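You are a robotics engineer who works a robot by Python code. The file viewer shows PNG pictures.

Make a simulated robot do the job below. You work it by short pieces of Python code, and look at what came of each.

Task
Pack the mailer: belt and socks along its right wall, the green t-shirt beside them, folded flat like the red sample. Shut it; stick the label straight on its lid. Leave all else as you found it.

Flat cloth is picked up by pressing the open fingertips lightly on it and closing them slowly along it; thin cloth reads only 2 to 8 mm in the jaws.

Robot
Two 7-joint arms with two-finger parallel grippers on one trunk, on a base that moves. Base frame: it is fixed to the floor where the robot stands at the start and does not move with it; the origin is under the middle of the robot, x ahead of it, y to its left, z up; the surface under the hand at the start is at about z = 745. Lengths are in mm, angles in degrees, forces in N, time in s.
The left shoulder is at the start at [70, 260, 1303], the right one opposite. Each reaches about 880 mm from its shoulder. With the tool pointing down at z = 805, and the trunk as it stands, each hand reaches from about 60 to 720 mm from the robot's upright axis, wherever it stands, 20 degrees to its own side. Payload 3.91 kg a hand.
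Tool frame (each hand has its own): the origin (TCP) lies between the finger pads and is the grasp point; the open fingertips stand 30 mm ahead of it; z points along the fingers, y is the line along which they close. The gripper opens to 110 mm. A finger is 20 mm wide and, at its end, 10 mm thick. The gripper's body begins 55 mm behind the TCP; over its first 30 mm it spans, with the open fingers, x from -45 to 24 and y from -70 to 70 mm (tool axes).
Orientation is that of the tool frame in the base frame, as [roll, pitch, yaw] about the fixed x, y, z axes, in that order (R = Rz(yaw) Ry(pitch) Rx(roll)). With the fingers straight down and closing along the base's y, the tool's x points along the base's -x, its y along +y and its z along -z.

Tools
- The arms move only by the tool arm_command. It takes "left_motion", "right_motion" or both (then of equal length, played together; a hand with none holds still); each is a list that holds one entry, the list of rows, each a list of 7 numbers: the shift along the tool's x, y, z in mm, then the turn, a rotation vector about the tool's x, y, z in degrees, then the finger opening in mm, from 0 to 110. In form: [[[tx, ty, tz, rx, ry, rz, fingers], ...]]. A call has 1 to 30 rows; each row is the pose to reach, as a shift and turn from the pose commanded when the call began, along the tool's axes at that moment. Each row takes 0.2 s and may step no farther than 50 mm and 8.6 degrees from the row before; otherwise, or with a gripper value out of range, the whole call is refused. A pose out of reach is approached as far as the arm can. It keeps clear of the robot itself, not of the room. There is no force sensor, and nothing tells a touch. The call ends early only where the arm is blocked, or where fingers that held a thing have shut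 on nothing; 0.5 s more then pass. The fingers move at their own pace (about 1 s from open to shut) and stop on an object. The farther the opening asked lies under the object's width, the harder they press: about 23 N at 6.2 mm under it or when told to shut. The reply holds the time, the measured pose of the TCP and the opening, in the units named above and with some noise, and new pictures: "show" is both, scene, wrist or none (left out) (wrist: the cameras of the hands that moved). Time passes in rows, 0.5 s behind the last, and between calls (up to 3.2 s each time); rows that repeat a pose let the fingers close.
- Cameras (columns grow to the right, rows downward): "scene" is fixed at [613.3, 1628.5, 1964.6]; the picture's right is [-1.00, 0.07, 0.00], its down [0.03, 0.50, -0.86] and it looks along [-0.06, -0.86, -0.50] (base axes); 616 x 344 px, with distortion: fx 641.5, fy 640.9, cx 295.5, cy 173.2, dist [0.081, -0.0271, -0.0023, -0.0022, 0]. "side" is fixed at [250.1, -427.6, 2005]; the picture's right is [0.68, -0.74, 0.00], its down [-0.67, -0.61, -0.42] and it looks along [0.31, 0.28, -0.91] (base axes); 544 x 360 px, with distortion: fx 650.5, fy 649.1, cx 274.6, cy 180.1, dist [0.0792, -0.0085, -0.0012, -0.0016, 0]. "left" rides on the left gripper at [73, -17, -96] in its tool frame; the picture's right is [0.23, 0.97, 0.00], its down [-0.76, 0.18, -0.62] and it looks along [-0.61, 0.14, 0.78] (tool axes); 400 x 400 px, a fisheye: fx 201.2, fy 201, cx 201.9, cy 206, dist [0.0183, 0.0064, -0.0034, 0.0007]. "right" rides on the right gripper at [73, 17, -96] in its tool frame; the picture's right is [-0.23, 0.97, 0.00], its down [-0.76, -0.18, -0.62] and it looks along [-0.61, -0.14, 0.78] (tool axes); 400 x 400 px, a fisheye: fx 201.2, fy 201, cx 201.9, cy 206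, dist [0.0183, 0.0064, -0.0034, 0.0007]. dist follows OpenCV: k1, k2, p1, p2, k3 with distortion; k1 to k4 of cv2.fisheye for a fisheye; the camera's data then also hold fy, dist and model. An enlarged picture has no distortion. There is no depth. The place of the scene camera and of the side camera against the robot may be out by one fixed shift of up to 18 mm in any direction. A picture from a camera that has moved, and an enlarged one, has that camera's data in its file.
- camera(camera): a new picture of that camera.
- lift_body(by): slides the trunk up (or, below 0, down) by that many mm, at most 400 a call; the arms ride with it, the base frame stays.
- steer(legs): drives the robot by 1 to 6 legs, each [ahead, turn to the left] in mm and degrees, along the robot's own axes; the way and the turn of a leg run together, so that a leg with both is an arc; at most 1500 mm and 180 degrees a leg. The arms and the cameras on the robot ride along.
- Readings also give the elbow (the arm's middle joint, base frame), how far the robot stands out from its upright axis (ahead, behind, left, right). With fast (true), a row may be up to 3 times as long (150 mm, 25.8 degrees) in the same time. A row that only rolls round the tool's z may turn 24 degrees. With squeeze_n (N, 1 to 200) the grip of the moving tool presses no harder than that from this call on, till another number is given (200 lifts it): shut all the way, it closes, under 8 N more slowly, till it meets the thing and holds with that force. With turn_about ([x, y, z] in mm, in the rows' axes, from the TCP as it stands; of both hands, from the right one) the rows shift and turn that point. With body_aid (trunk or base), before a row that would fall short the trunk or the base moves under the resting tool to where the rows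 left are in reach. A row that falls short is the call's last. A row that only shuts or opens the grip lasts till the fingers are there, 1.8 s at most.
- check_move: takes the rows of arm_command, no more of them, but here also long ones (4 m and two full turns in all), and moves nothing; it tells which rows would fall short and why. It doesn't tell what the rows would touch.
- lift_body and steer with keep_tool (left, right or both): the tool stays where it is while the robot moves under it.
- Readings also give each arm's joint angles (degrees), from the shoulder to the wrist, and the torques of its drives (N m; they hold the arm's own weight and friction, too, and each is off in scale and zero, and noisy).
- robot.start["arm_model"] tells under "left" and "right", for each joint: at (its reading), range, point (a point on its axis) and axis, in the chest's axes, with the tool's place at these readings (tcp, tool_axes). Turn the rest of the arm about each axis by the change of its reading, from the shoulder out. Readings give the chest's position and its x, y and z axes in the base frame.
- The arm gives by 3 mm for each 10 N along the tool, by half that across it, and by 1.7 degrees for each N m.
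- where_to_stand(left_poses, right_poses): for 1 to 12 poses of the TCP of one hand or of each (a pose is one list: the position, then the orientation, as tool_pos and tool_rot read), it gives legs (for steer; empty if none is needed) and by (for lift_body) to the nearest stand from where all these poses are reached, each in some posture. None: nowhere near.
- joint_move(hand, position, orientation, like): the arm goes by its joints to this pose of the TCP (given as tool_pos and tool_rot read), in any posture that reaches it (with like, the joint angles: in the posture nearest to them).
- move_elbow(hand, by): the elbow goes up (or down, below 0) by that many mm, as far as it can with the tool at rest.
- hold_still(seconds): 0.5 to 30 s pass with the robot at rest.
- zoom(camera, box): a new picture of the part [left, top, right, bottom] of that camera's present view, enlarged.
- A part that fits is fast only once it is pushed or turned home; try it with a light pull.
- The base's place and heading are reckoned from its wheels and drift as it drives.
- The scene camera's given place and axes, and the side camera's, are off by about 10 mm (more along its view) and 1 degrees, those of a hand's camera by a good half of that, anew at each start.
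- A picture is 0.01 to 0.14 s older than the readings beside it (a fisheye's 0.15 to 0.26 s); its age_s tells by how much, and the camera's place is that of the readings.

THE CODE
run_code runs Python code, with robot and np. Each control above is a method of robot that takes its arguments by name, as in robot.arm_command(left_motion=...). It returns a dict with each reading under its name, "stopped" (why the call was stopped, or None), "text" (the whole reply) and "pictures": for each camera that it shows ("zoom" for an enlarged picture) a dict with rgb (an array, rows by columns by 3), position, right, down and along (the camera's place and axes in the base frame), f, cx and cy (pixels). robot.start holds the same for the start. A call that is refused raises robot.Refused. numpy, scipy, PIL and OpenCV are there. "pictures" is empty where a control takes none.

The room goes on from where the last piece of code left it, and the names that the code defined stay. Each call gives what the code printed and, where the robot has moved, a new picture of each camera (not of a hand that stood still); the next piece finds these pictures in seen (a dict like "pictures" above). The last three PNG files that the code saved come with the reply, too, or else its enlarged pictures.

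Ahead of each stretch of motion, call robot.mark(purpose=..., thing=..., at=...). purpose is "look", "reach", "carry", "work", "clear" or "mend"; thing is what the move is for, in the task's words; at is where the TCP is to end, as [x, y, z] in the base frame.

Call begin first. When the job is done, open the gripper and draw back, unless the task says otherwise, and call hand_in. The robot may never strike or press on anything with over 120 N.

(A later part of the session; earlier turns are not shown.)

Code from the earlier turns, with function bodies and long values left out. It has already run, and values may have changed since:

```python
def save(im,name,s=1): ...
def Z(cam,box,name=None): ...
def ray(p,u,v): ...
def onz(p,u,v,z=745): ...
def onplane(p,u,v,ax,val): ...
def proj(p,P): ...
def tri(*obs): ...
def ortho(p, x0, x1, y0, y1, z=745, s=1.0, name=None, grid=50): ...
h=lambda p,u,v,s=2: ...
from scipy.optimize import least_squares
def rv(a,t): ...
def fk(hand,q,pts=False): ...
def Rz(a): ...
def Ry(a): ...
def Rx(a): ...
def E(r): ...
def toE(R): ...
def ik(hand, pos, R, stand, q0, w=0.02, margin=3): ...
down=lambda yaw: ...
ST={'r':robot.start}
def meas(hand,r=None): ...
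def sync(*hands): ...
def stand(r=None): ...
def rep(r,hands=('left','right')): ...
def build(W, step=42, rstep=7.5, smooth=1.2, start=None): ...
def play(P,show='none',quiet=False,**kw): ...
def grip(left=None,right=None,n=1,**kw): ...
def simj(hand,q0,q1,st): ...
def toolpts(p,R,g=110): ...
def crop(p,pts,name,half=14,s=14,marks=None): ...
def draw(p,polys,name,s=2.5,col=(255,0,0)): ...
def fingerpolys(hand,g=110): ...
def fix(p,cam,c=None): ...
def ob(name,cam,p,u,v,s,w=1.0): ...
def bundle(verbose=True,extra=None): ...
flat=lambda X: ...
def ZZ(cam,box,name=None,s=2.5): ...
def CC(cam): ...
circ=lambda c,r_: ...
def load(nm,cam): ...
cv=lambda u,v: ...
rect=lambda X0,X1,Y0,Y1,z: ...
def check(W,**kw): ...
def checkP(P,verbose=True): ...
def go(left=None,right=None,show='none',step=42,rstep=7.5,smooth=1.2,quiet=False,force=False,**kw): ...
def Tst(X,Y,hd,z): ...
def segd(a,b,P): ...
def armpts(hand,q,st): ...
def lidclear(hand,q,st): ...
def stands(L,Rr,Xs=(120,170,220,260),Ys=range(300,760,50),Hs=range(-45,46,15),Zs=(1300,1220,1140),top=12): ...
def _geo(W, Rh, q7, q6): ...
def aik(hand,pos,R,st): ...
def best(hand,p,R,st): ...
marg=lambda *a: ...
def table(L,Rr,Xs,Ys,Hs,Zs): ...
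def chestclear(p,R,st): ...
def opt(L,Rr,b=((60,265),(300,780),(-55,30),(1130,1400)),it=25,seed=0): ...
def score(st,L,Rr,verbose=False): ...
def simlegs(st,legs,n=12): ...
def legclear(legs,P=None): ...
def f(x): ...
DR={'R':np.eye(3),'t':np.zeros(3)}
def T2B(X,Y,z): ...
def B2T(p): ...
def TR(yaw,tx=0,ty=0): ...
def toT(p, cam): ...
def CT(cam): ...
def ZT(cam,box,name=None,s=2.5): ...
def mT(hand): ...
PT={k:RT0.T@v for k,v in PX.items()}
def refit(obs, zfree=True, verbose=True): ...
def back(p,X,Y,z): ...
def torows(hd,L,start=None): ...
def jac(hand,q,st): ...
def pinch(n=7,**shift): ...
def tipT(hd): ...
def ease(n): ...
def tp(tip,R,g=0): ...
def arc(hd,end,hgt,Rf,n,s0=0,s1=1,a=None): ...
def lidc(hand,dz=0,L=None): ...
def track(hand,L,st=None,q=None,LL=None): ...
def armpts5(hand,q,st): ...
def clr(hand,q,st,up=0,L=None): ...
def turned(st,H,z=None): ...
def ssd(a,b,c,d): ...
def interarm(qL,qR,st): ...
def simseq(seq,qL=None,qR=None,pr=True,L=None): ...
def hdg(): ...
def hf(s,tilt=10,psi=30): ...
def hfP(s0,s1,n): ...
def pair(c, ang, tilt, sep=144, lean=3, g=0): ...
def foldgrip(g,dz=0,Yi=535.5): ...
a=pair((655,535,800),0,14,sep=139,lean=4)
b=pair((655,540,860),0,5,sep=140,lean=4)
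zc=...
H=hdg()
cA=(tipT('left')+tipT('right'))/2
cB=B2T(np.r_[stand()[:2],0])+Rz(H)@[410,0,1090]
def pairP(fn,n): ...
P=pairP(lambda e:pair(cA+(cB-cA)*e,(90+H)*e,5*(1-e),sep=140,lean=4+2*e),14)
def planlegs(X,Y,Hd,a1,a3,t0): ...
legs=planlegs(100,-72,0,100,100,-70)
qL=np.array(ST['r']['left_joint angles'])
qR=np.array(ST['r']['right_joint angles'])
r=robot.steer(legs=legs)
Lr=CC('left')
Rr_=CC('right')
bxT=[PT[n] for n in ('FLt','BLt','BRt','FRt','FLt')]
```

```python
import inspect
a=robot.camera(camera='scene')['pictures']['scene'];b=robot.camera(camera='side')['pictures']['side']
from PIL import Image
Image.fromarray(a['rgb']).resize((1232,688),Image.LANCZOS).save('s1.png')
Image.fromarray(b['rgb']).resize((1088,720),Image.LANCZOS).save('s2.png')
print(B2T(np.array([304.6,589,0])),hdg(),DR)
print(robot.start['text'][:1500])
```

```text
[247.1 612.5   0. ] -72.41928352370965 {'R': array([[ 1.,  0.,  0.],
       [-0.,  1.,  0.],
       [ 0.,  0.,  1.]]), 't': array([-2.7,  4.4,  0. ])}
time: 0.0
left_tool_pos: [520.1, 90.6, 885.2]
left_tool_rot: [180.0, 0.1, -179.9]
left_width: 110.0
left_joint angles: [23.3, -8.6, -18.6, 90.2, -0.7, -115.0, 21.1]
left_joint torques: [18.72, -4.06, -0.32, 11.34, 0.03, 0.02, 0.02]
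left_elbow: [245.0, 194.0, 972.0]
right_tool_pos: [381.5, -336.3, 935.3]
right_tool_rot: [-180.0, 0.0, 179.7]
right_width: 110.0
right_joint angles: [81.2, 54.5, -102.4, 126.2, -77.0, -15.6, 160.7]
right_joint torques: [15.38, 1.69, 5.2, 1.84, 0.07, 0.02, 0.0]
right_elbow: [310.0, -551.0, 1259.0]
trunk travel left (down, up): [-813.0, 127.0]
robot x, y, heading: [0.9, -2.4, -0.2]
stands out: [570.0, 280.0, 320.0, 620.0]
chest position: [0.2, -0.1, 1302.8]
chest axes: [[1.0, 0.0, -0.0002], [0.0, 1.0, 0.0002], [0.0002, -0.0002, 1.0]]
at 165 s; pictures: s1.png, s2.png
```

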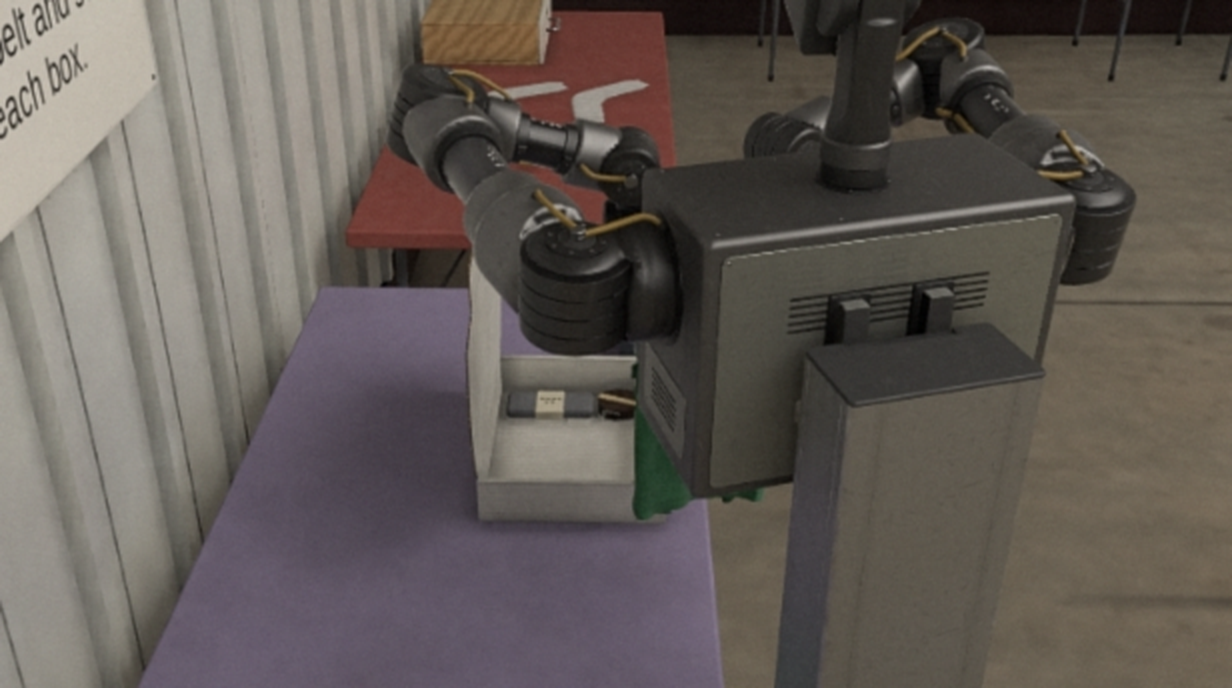

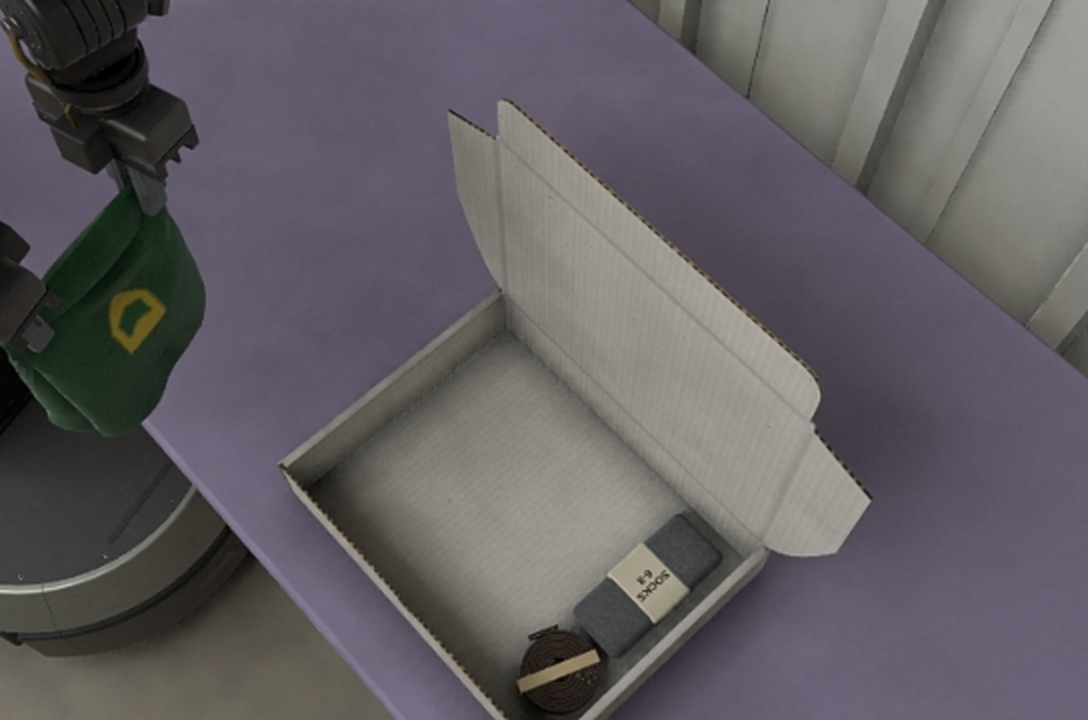

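```python
def laypath(X0=652,X1=456,Yc=-55,Lh=212,zf=748,z1=766,k=0.17,t0=-38,t1=-20,lean=8,sep=140,n=16):
    out=[]
    for e in ease(n):
        ph=np.radians(90*e);r=1-k*np.sin(2*ph)
        x=X0-(X0-X1)*r*np.sin(ph);z=z1+(zf+Lh-z1)*r*np.cos(ph)
        out.append(((x,Yc,z),t0+(t1-t0)*e))
    return out
def asnow(P,st):
    # poses at a future stand -> the same poses against the robot as it stands now
    s0=stand();M=Rz(s0[2]-st[2]);o=np.array([st[0],st[1],st[3]]);o0=np.array([s0[0],s0[1],s0[3]])
    return {hd:[(M@(p-o)+o0,M@R,g) for p,R,g in P[hd]] for hd in P}
def mkst(X,Y,H,z):
    p=T2B(X,Y,0);return (p[0],p[1],turned(stand(),H)[2],z)
for Xs,zt,lean in [(100,1415,8),(100,1315,8),(60,1415,8),(60,1315,8),(100,1365,10),(140,1415,8)]:
    st=mkst(Xs,-55,0,zt)
    seq=[((Xs+410,-55,1090-(1415-zt)),0),((600,-55,1030),-25),((652,-55,990),-38)]+laypath()
    L=[pair(c,90,t,140,lean) for c,t in seq]
    P={'left':[a[0] for a in L],'right':[a[1] for a in L]}
    print('==',Xs,zt,lean);checkP(asnow(P,st))
    qL=np.array(ST['r']['left_joint angles']);qR=np.array(ST['r']['right_joint angles']);ia=[];cl=[]
    for l,r_ in L:
        qL,eL,_=ik('left',l[0],l[1],st,qL,margin=1);qR,eR,_=ik('right',r_[0],r_[1],st,qR,margin=1);ia.append(interarm(qL,qR,st));cl.append(min(clr('left',qL,st)))
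    print(ia,cl[:6],np.round(qL))
l,r_=pair((652,-55,990),90,-38,140,8);print(l[1][:,2],r_[1][:,2],B2T(l[0]),B2T(r_[0]))
```

```text
== 100 1415 8
19 rows: every row is in reach
[164, 164, 164, 164, 164, 164, 164, 164, 164, 164, 164, 164, 164, 164, 164, 164, 164, 164, 164] [175, 120, 84, 93, 103, 114] [  59.    5. -139.   93.  -24.  -51.   75.]
== 100 1315 8
19 rows: every row is in reach
[164, 164, 164, 164, 164, 164, 164, 164, 164, 164, 164, 164, 164, 164, 164, 164, 164, 164, 164] [174, 120, 84, 93, 103, 114] [  68.    7. -129.  111.  -50.  -56.   96.]
== 60 1415 8
19 rows: every row is in reach
[164, 164, 164, 164, 164, 164, 164, 164, 164, 164, 164, 164, 164, 164, 164, 164, 164, 164, 164] [215, 120, 84, 93, 103, 114] [  60.    6. -136.   88.  -24.  -46.   71.]
== 60 1315 8
19 rows: every row is in reach
[164, 164, 164, 164, 164, 164, 164, 164, 164, 164, 164, 164, 164, 164, 164, 164, 164, 164, 164] [214, 120, 84, 93, 103, 114] [  70.    9. -128.  107.  -45.  -51.   87.]
== 100 1365 10
19 rows: every row is in reach
[170, 170, 170, 170, 170, 170, 170, 170, 170, 170, 170, 170, 170, 170, 170, 170, 170, 170, 170] [174, 120, 84, 93, 103, 114] [  63.   10. -134.  104.  -30.  -55.   76.]
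== 140 1415 8
19 rows: every row is in reach
[164, 164, 164, 164, 164, 164, 164, 164, 164, 164, 164, 164, 164, 164, 164, 164, 164, 164, 164] [135, 120, 84, 93, 103, 114] [  59.    1. -144.   97.  -25.  -56.   83.]
[ 0.6 -0.2 -0.8] [ 0.6  0.1 -0.8] [ 633.7   19.2 1013.4] [ 633.7 -129.2 1013.4]
at 165 s; pictures: scene, side
```

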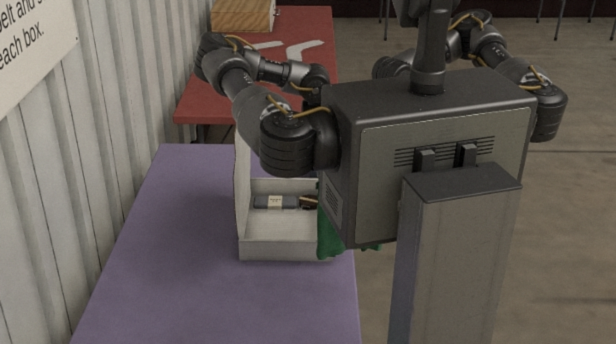

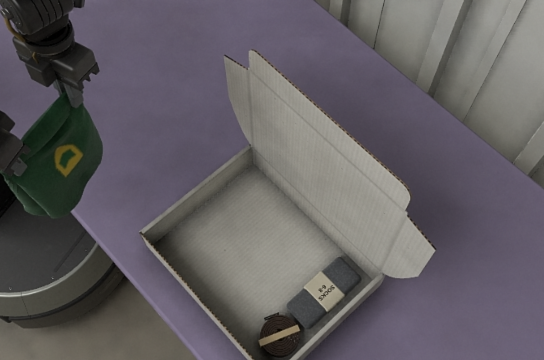

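```python
def colX(st):
    M=Rz(st[2]);return max(B2T(np.array([st[0],st[1],0])+M@[a,b,0])[0] for a in(-100,-280) for b in(-80,80))
def plan4(X,Y,Hd,l1,a2,a4,t0):
    p=T2B(X,Y,0);hb=turned(stand(),Hd)[2]
    mk=lambda x:[l1,[a2,float(x[0])],[float(x[1]),0],[a4,float(hb-stand()[2]-l1[1]-x[0])]]
    f=lambda x:np.array(simlegs(stand(),mk(x))[-1][:2])-p[:2]
    return mk(least_squares(f,[t0,600]).x)
qL=np.array(ST['r']['left_joint angles']);qR=np.array(ST['r']['right_joint angles'])
for l1,a2,a4 in [([-170,30],0,0),([-170,30],50,80),([-200,25],60,100),([-200,0],0,0)]:
    legs=plan4(100,-72,0,l1,a2,a4,-60);S=simlegs(stand(),legs)
    print(np.round(legs,1).tolist())
    print(' col',[round(colX(s)) for s in S[::3]])
    print(' pos',[B2T(np.array([s[0],s[1],0]))[:2].round().tolist() for s in S[11::12]])
    print(' lid',min(min(clr('left',qL,s)) for s in S),min(min(clr('right',qR,s)) for s in S))
print(colX(stand()))
```

```text
[[-170.0, 30.0], [0.0, -51.4], [828.2, 0.0], [0.0, 93.8]]
 col [282, 249, 210, 167, 145, 174, 201, 227, 249, 235, 222, 208, 173, 125, 73, 25]
 pos [[155.0, 754.0], [155.0, 754.0], [100.0, -72.0], [100.0, -72.0]]
 lid 152 176
[[-170.0, 30.0], [50.0, -56.7], [736.8, 0.0], [80.0, 99.1]]
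 col [282, 249, 210, 167, 149, 188, 223, 251, 285, 256, 226, 197, 138, 90, 47, 14]
 pos [[155.0, 754.0], [171.0, 709.0], [54.0, -18.0], [100.0, -72.0]]
 lid 166 176
[[-200.0, 25.0], [60.0, -51.9], [743.6, 0.0], [100.0, 99.3]]
 col [282, 249, 211, 169, 151, 187, 219, 247, 277, 247, 217, 187, 127, 80, 40, 10]
 pos [[146.0, 784.0], [163.0, 729.0], [43.0, -5.0], [100.0, -72.0]]
 lid 169 176
[[-200.0, 0.0], [0.0, -23.2], [879.6, 0.0], [0.0, 95.6]]
 col [287, 272, 257, 242, 236, 247, 258, 274, 285, 264, 242, 221, 176, 127, 74, 26]
 pos [[185.0, 803.0], [185.0, 803.0], [100.0, -72.0], [100.0, -72.0]]
 lid 152 176
291.916299977102
at 165 s; pictures: none, as the robot has not moved
```

```python
legs=plan4(100,-72,0,[-190,30],0,0,-60);print(np.round(legs,1).tolist(),max(colX(s) for s in simlegs(stand(),legs)[12:]))
robot.mark(purpose='carry',thing='green t-shirt',at=[float(x) for x in T2B(510,-72,1120)])
r=robot.steer(legs=[[float(a),float(b)] for a,b in legs]);rep(r);sync()
s=stand();print(B2T(np.array([s[0],s[1],0])),hdg())
```

```text
[[-190.0, 30.0], [0.0, -50.6], [844.2, 0.0], [0.0, 93.0]] 239.42669156110966
left [ 493.4  -42.4 1120.2] [-180.     6.    85.2] w 8.4 q [  98   14 -108  120  -67   -3  105] elb [548.0, 203.0, 1456.0]
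right [ 480.3 -187.3 1120. ] [-179.9    6.3  -95. ] w 8.9 q [  98   14 -108  120  -67   -3  105] elb [492.0, -439.0, 1456.0]
t 177.2 stand [  79.1  -79.1   -5.  1415.4]
[ 89.7 -74.9   0. ] 0.7718958147611437
at 177 s; pictures: scene, right, left, side
```

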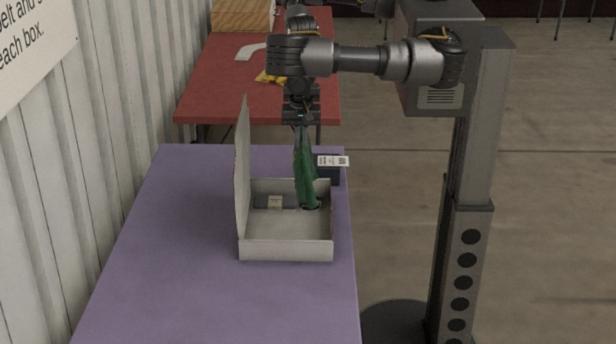

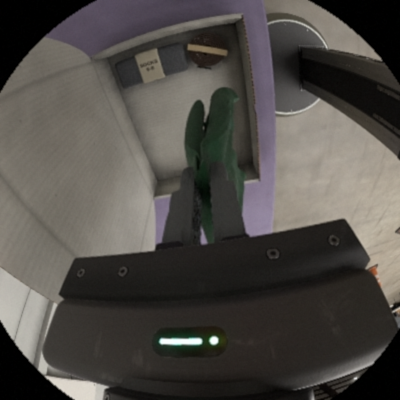

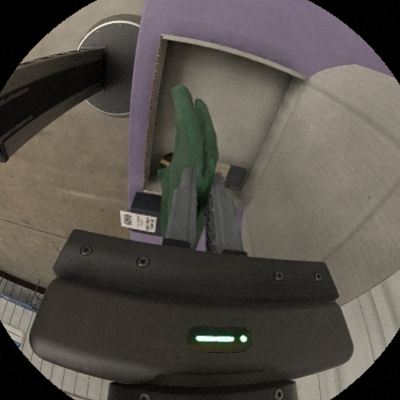

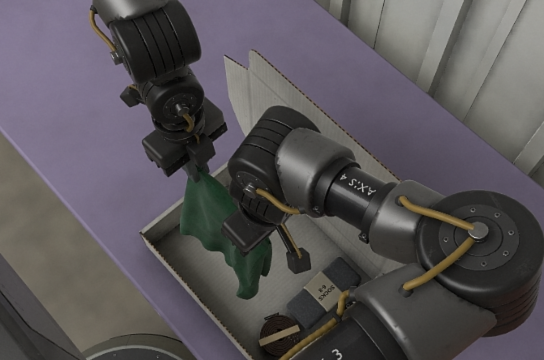

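```python
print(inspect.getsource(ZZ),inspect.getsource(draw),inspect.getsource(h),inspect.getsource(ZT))
print({k:np.round(v).tolist() for k,v in PT.items()}, np.round(bxT))
zl=ZZ('left',[120,10,330,220],'zl.png');zr=ZZ('right',[80,0,290,210],'zr.png');zs=ZZ('scene',[220,90,400,270],'zs.png')
for p in (zl,zr):
    print([ (k,np.round(proj(p,T2B(*PT[k]))).tolist()) for k in ('FLt','BLt','BRt','FRt')])
```

```text
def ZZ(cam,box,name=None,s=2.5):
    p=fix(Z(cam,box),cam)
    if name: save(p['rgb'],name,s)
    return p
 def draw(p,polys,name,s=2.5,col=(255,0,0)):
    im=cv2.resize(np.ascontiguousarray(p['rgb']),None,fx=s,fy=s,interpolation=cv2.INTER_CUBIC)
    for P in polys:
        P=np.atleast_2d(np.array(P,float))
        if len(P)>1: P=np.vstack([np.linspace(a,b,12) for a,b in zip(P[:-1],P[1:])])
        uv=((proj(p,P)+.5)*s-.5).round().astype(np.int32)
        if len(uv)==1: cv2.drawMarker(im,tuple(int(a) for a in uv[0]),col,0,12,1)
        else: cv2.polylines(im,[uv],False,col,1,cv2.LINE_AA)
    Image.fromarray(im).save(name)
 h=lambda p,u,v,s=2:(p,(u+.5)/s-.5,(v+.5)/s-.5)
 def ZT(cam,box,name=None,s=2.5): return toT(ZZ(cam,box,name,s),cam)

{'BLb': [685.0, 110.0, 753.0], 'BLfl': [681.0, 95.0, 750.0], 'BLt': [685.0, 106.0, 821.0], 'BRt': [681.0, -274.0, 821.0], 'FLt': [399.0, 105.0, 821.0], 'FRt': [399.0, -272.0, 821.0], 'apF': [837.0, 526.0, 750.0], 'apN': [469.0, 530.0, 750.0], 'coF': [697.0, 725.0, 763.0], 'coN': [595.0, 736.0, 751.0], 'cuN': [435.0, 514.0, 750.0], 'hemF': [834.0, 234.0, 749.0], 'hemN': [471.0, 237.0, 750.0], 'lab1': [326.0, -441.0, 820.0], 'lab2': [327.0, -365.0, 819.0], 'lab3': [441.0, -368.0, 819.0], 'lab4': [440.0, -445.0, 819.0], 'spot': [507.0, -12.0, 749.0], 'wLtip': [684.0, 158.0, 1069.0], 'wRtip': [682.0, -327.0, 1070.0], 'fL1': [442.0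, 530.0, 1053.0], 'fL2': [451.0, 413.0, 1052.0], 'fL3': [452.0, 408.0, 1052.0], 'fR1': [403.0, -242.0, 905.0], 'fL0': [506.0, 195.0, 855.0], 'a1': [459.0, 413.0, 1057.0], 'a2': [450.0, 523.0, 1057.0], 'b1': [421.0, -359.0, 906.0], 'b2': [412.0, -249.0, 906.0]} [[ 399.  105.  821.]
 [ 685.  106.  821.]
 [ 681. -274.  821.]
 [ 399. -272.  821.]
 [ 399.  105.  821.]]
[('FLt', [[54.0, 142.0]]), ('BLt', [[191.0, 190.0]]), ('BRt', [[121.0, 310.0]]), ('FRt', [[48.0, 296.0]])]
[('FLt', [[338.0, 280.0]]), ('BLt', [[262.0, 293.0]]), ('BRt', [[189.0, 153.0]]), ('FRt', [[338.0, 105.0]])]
at 179 s; pictures: zl.png, zr.png, zs.png
```

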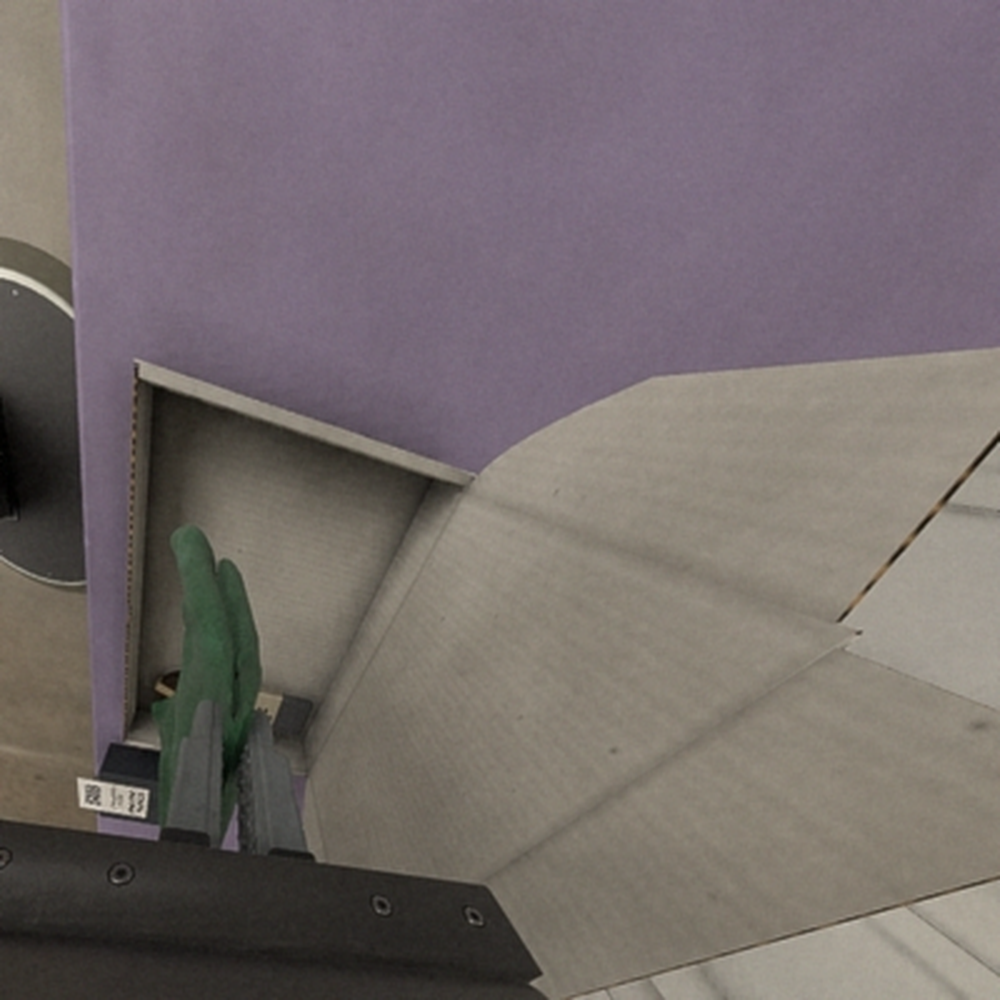

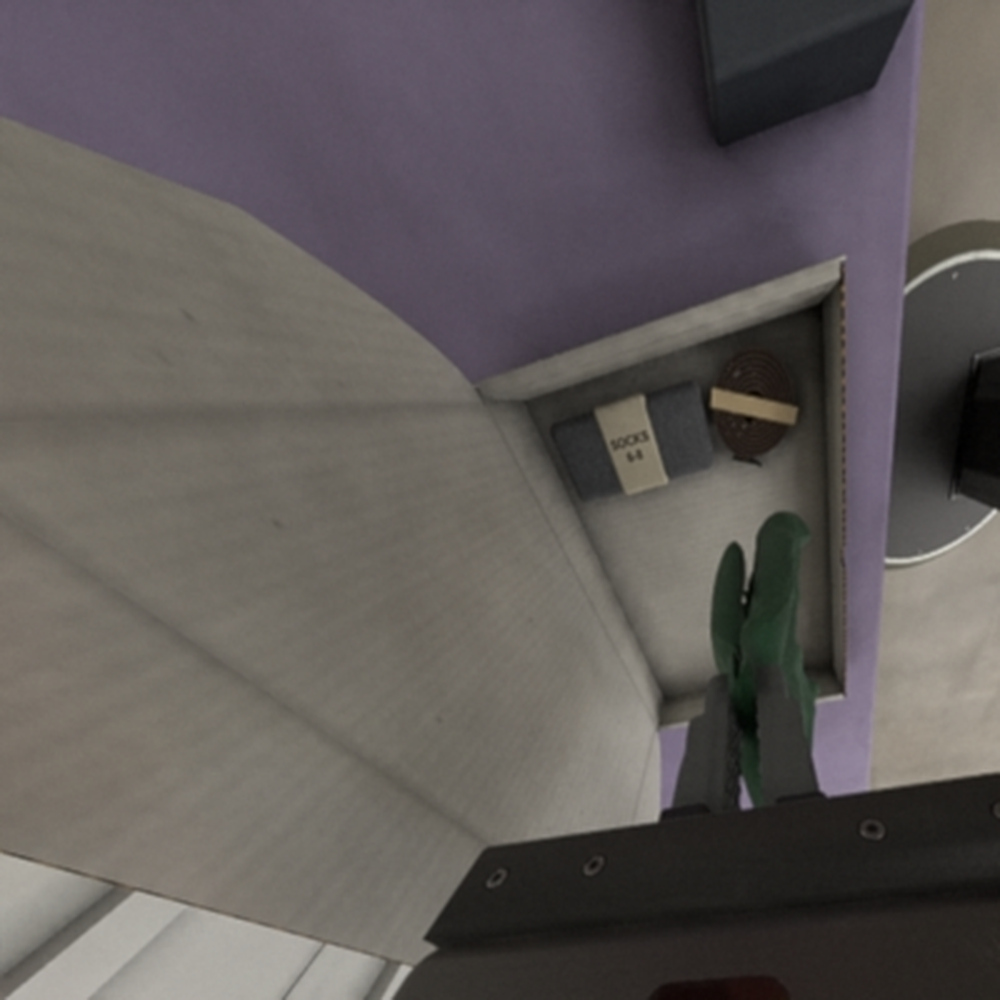

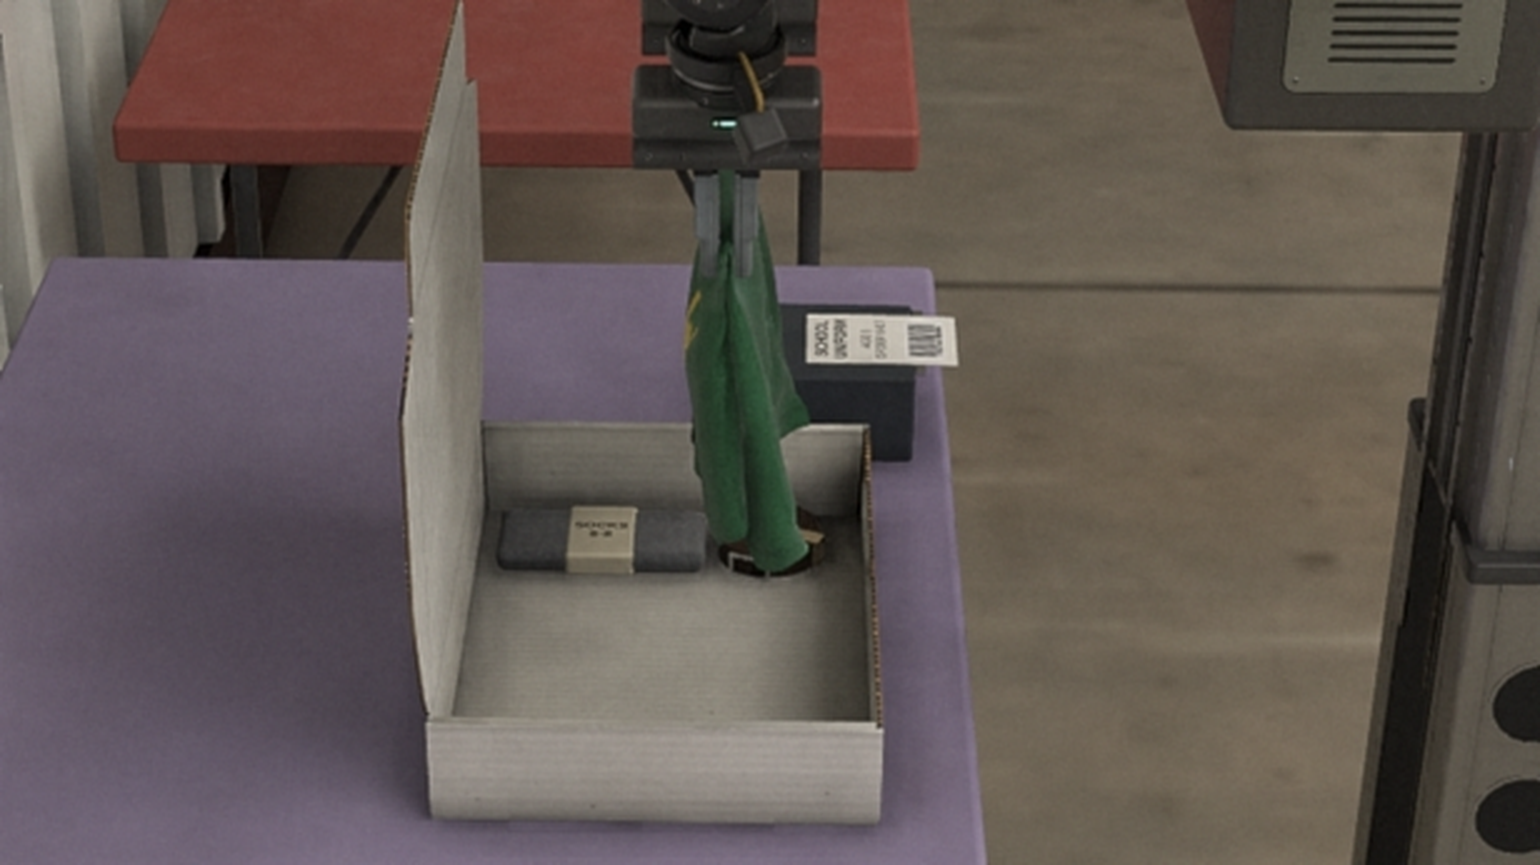

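```python
refit([(*h(zl,135,359,2.5),PT['FLt']),(*h(zl,476,473,2.5),PT['BLt']),(*h(zr,845,257,2.5),PT['FRt']),(*h(zr,477,385,2.5),PT['BRt']),(*h(zr,846,698,2.5),PT['FLt']),(*h(zr,659,727,2.5),PT['BLt'])])
s=stand();print(B2T(np.array([s[0],s[1],0])),hdg(),tipT('left'),tipT('right'))
zs=ZT('scene',[270,110,360,220],'zs.png',2);zd=ZT('side',[160,150,300,310],'zd.png',2)
zl=ZT('left',[150,70,250,250]);zr=ZT('right',[160,70,260,250])
save(np.hstack([zl['rgb'],zr['rgb']]),'zlr.png',2);print(zl['rgb'].shape,zs['rgb'].shape,zd['rgb'].shape)
```

```text
drift [-0.91, -4.56, 1.37, -6.13] res [0.4 2.8 2.  1.3 2.3 5.3]
[ 91.  -72.1   0. ] 0.526976018297046 [ 499.9    1.1 1090.4] [ 500.8 -137.9 1090.2]
(400, 400, 3) (346, 616, 3) (358, 544, 3)
at 179 s; pictures: zs.png, zd.png, zlr.png
```

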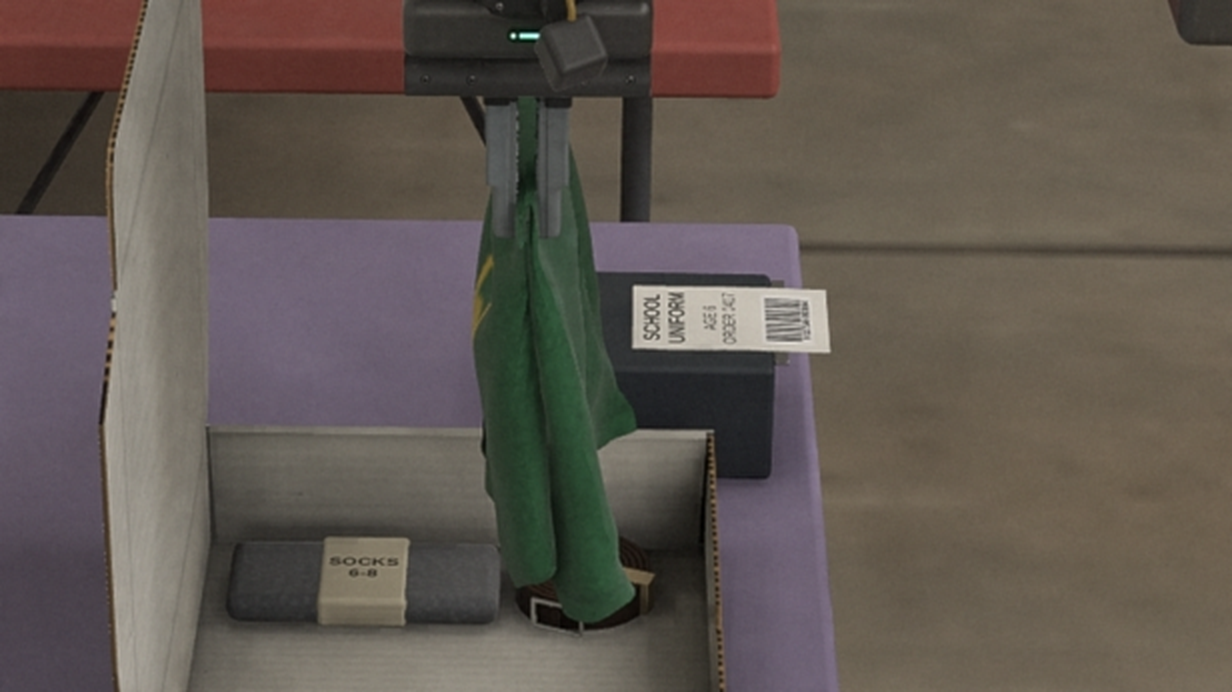

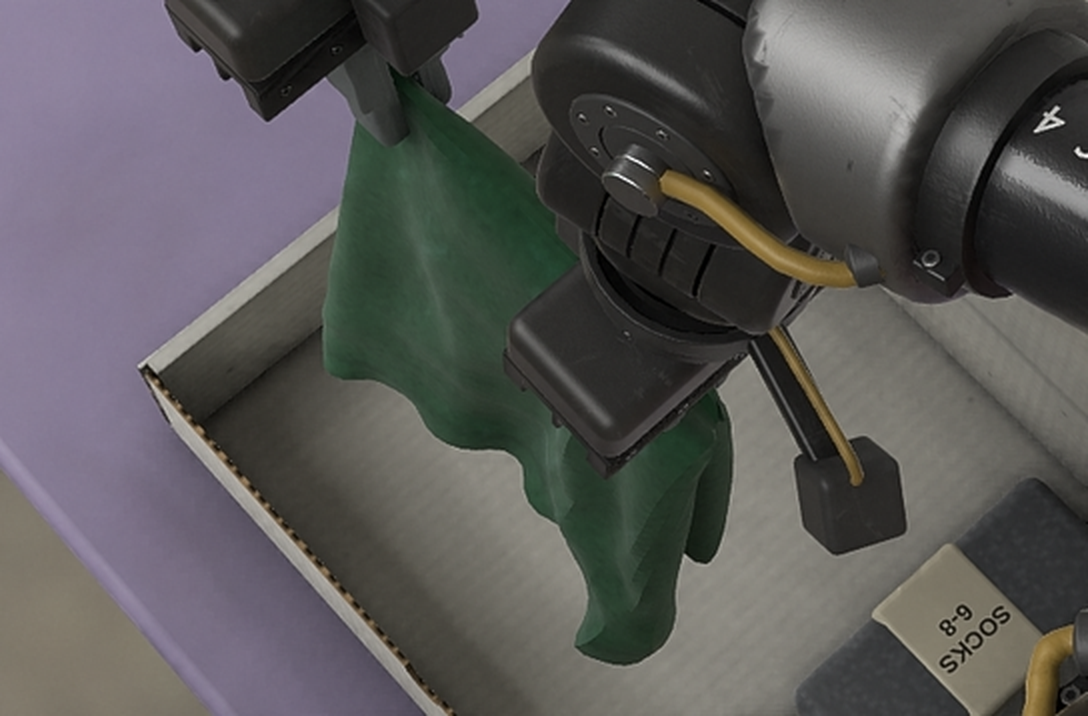

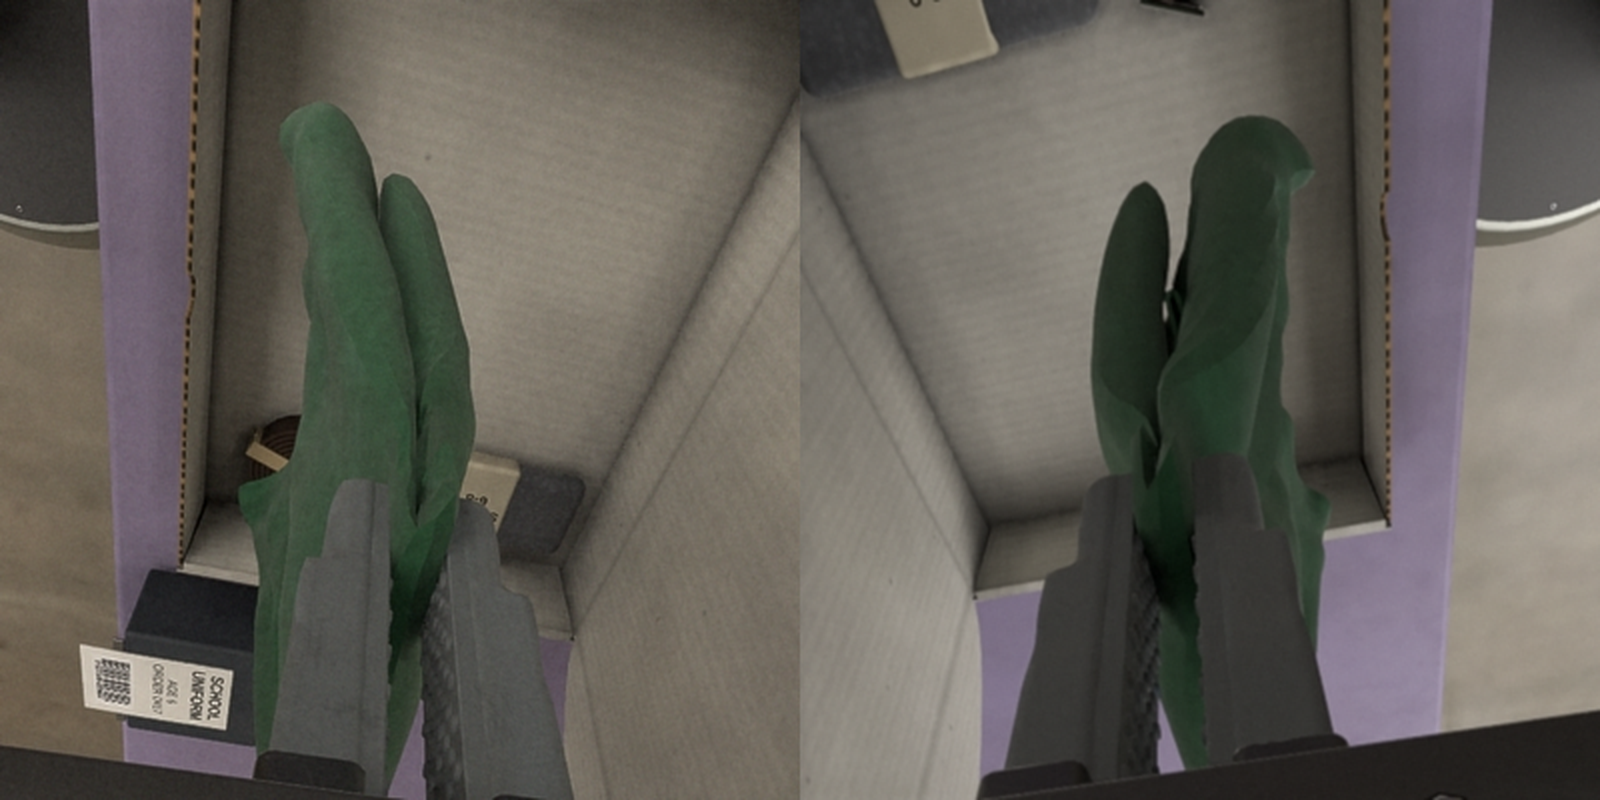

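```python
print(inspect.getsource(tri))
print('hemL',tri([h(zs,632,598),h(zd,328,375),h(zl,282,128)]))
print('hemL low',tri([h(zs,585,622),h(zl,335,103)]))
print('hemR',tri([h(zs,634,428),h(zd,577,642),h(zr,512,175)]))
print('hemR low',tri([h(zd,640,660),h(zr,445,117)]))
print('colL',tri([h(zs,530,585),h(zl,398,176)]))
print('colR',tri([h(zd,705,562),h(zr,345,183)]))
print('tipL',tri([h(zs,541,237),h(zl,362,482),h(zd,396,146)]))
```

```text
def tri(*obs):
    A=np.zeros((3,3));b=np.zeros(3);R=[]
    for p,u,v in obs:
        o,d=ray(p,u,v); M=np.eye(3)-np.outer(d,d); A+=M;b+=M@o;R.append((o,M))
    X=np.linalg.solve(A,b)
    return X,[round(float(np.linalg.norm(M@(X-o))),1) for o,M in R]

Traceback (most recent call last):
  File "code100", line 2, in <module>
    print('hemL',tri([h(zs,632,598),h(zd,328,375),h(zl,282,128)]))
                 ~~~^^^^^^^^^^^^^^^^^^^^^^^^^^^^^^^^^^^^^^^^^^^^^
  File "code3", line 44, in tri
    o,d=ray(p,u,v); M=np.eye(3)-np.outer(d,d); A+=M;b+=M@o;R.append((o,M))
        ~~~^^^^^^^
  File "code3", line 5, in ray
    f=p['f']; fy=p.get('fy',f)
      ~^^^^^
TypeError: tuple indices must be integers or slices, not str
at 179 s; pictures: none, as the robot has not moved
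```

```python
print('hemL',tri(h(zs,632,598),h(zd,328,375),h(zl,282,128)))
print('hemL low',tri(h(zs,585,622),h(zl,335,103)))
print('hemR',tri(h(zs,634,428),h(zd,577,642),h(zr,512,175)))
print('hemR low',tri(h(zd,640,660),h(zr,445,117)))
print('colL',tri(h(zs,530,585),h(zl,398,176)))
print('colR',tri(h(zd,705,562),h(zr,345,183)))
print('tipL',tri(h(zs,541,237),h(zl,362,482),h(zd,396,146)))
print('colL zs', [onplane(*h(zs,530,585),[0,y,0],[0,1,0]) for y in (10,25)] if True else 0)
```

```text
hemL (array([446.4,  18.5, 895.2]), [1.0, 1.6, 0.7])
hemL low (array([467. ,  29.2, 888.6]), [3.1, 3.1])
hemR (array([ 444.9, -134.5,  902.2]), [0.2, 0.6, 0.7])
hemR low (array([ 463.9, -147.4,  860.3]), [0.8, 0.8])
colL (array([493.8,  14.6, 899.9]), [3.3, 3.3])
colR (array([ 505.7, -140.1,  883.3]), [0.1, 0.1])
tipL (array([ 490.7,   -0.1, 1080. ]), [4.0, 4.0, 1.8])
Traceback (most recent call last):
  File "code101", line 8, in <module>
    print('colL zs', [onplane(*h(zs,530,585),[0,y,0],[0,1,0]) for y in (10,25)] if True else 0)
                      ~~~~~~~^^^^^^^^^^^^^^^^^^^^^^^^^^^^^^^^
  File "code3", line 26, in onplane
    o,d=ray(p,u,v); return o+d*(val-o[ax])/d[ax]
                                    ~^^^^
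IndexError: index 10 is out of bounds for axis 0 with size 3
at 179 s; pictures: none, as the robot has not moved
```

```python
c0=(tipT('left')+tipT('right'))/2;c1=np.array([661,-55,972.])
def f1(e):
    c=c0+(c1-c0)*e; c[2]=c0[2]+(c1[2]-c0[2])*(0.6*e+0.4*e*e)
    return pair(c,90+0.5*(1-e),-42*min(1,e*1.1),139.5,6)
P=pairP(f1,9)
L2=[pair(c,90,t,139.5,6) for c,t in laypath(X0=661,X1=448,Lh=200,t0=-42,t1=-20,n=14)]
Pall={'left':P['left']+[a[0] for a in L2],'right':P['right']+[a[1] for a in L2]}
if checkP(Pall):
    robot.mark(purpose='carry',thing='green t-shirt',at=[float(x) for x in T2B(448,-55,795)])
    play(P)
    zs=ZT('scene',[220,130,350,270],'zs.png',2)
```

```text
23 rows: every row is in reach
left [635.4 -42.5 994.2] [137.9   4.4  80.8] w 8.0 q [  82   12 -126  102  -41  -56   76] elb [544.0, 195.0, 1345.0]
right [ 621.8 -187.   994.2] [-137.8    4.2  -91.2] w 8.5 q [  82    7 -125   99  -46  -55   83] elb [495.0, -398.0, 1346.0]
t 181.7 stand [  79.4  -79.1   -5.  1415.4]
dev {'left': array([ 0.2, -0.1,  0. ]), 'right': array([0.6, 0.5, 0. ])}
at 182 s; pictures: scene, right, left, side, zs.png
```

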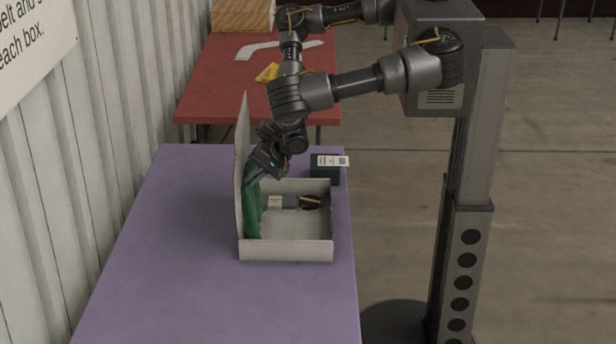

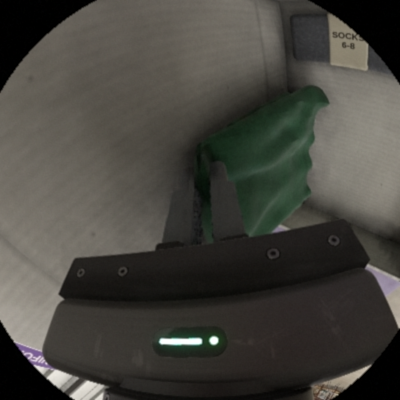

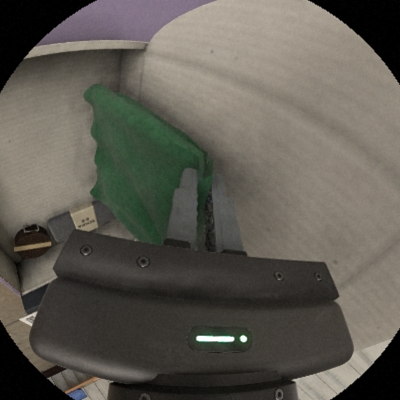

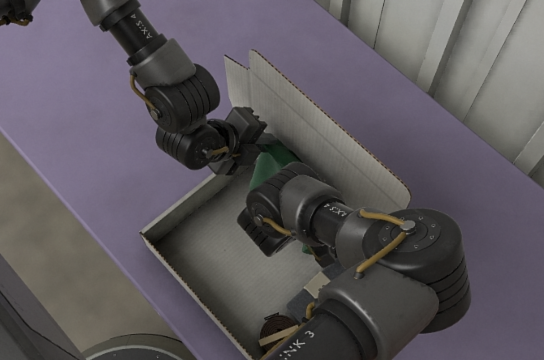

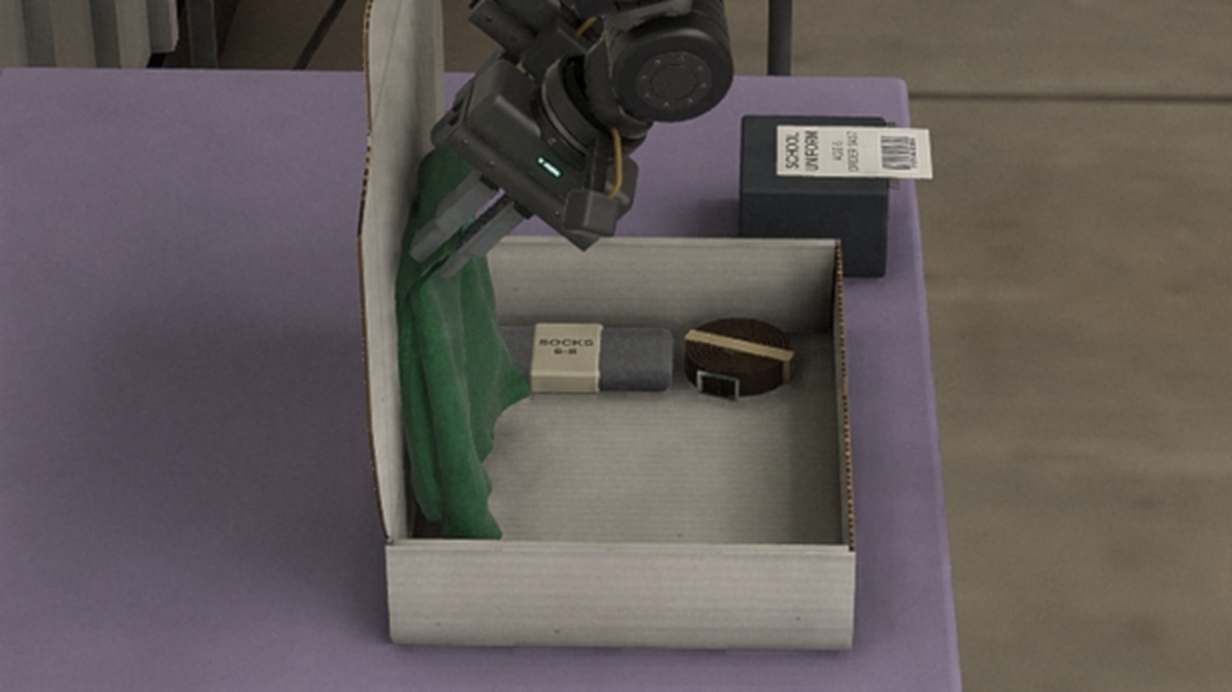

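```python
zl=ZT('left',[70,60,250,250]);zr=ZT('right',[170,60,350,250])
save(np.hstack([zl['rgb'],zr['rgb']]),'zlr.png',2)
zs2=ZT('scene',[235,150,285,200],'zs2.png',2)
```

```text
at 183 s; pictures: zlr.png, zs2.png
```

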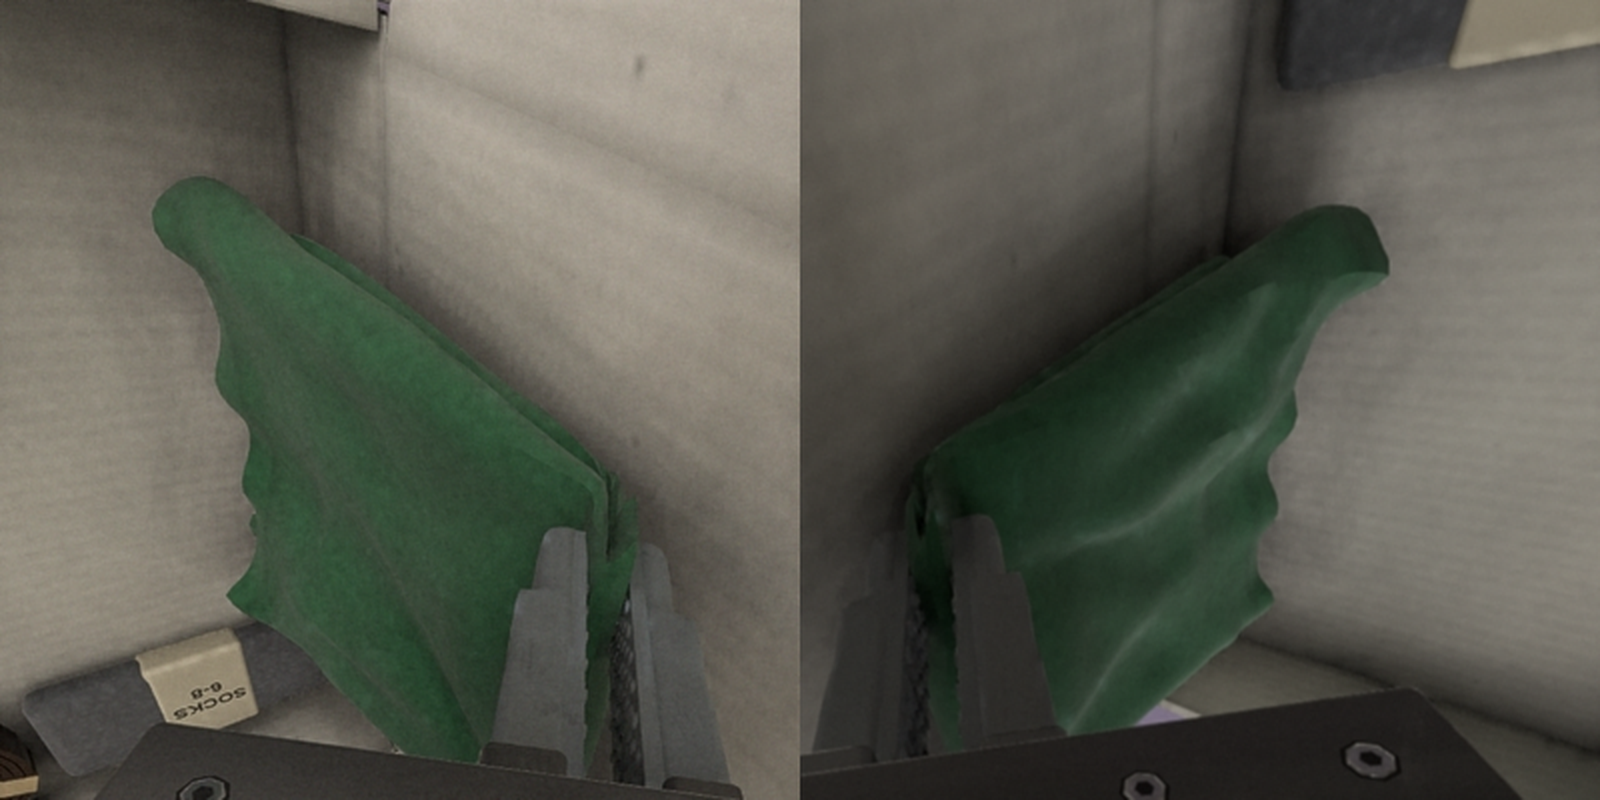

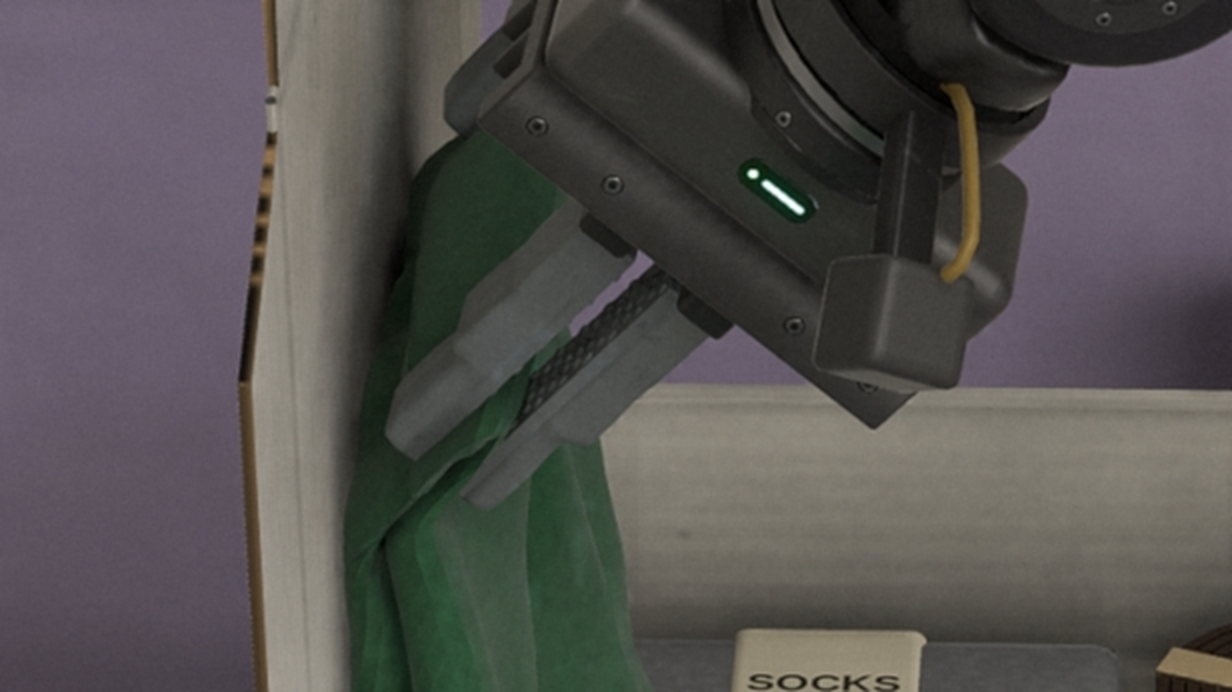

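```python
print('hemR',tri(h(zs,530,392),h(zl,228,597),h(zr,588,270)))
print('hemL',tri(h(zs,502,535),h(zl,153,215),h(zr,472,600)))
print('bump1',tri(h(zl,217,380),h(zr,478,512)))
print('bump2',tri(h(zl,243,485),h(zr,497,415)))
print('colL',tri(h(zs,432,520),h(zl,300,236)))
print(tipT('left'),tipT('right'))
```

```text
hemR (array([ 612.9, -128.9,  782.4]), [1.5, 0.8, 0.8])
hemL (array([621.9,  33. , 777.3]), [2.4, 2.3, 2.1])
bump1 (array([631.1, -22.2, 774.9]), [0.0, 0.0])
bump2 (array([632.7, -71.8, 775.1]), [0.0, 0.0])
colL (array([663.8,  35.4, 792. ]), [0.2, 0.2])
[661.   14.7 972. ] [ 661.  -124.7  972. ]
at 183 s; pictures: none, as the robot has not moved
```

```python
from scipy.interpolate import CubicSpline
K=np.array([(661,972,-42),(651,946,-42),(620,939,-41),(580,930,-38),(540,903,-33),(500,857,-27),(469,810,-19),(446,768,-12)],float)
sK=np.r_[0,np.cumsum(np.linalg.norm(np.diff(K[:,:2],axis=0),axis=1))];cs=CubicSpline(sK,K,bc_type='natural')
def f2(e):
    x,z,t=cs(e*sK[-1]);return pair((x,-55,z),90,t,139.5,6)
P=pairP(f2,14)
if checkP(P):
    play(P)
    zs=ZT('scene',[220,130,350,270],'zs.png',2);zd=ZT('side',[130,130,390,360],'zd.png',2)
```

```text
14 rows: every row is in reach
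left [434.3 -23.6 798.3] [167.6   5.9  83.4] w 8.4 q [  55   12 -124   92  -36  -45   68] elb [474.0, 205.0, 1188.0]
right [ 420.2 -167.5  797.6] [-167.7    5.7  -94.3] w 8.6 q [  55    8 -124   89  -39  -44   73] elb [424.0, -395.0, 1186.0]
t 186.0 stand [  78.6  -79.1   -5.  1415.3]
dev {'left': array([-0.6, -0.5,  1.1]), 'right': array([-0.7,  0.7,  0.4])}
at 186 s; pictures: scene, right, left, side, zs.png, zd.png
```

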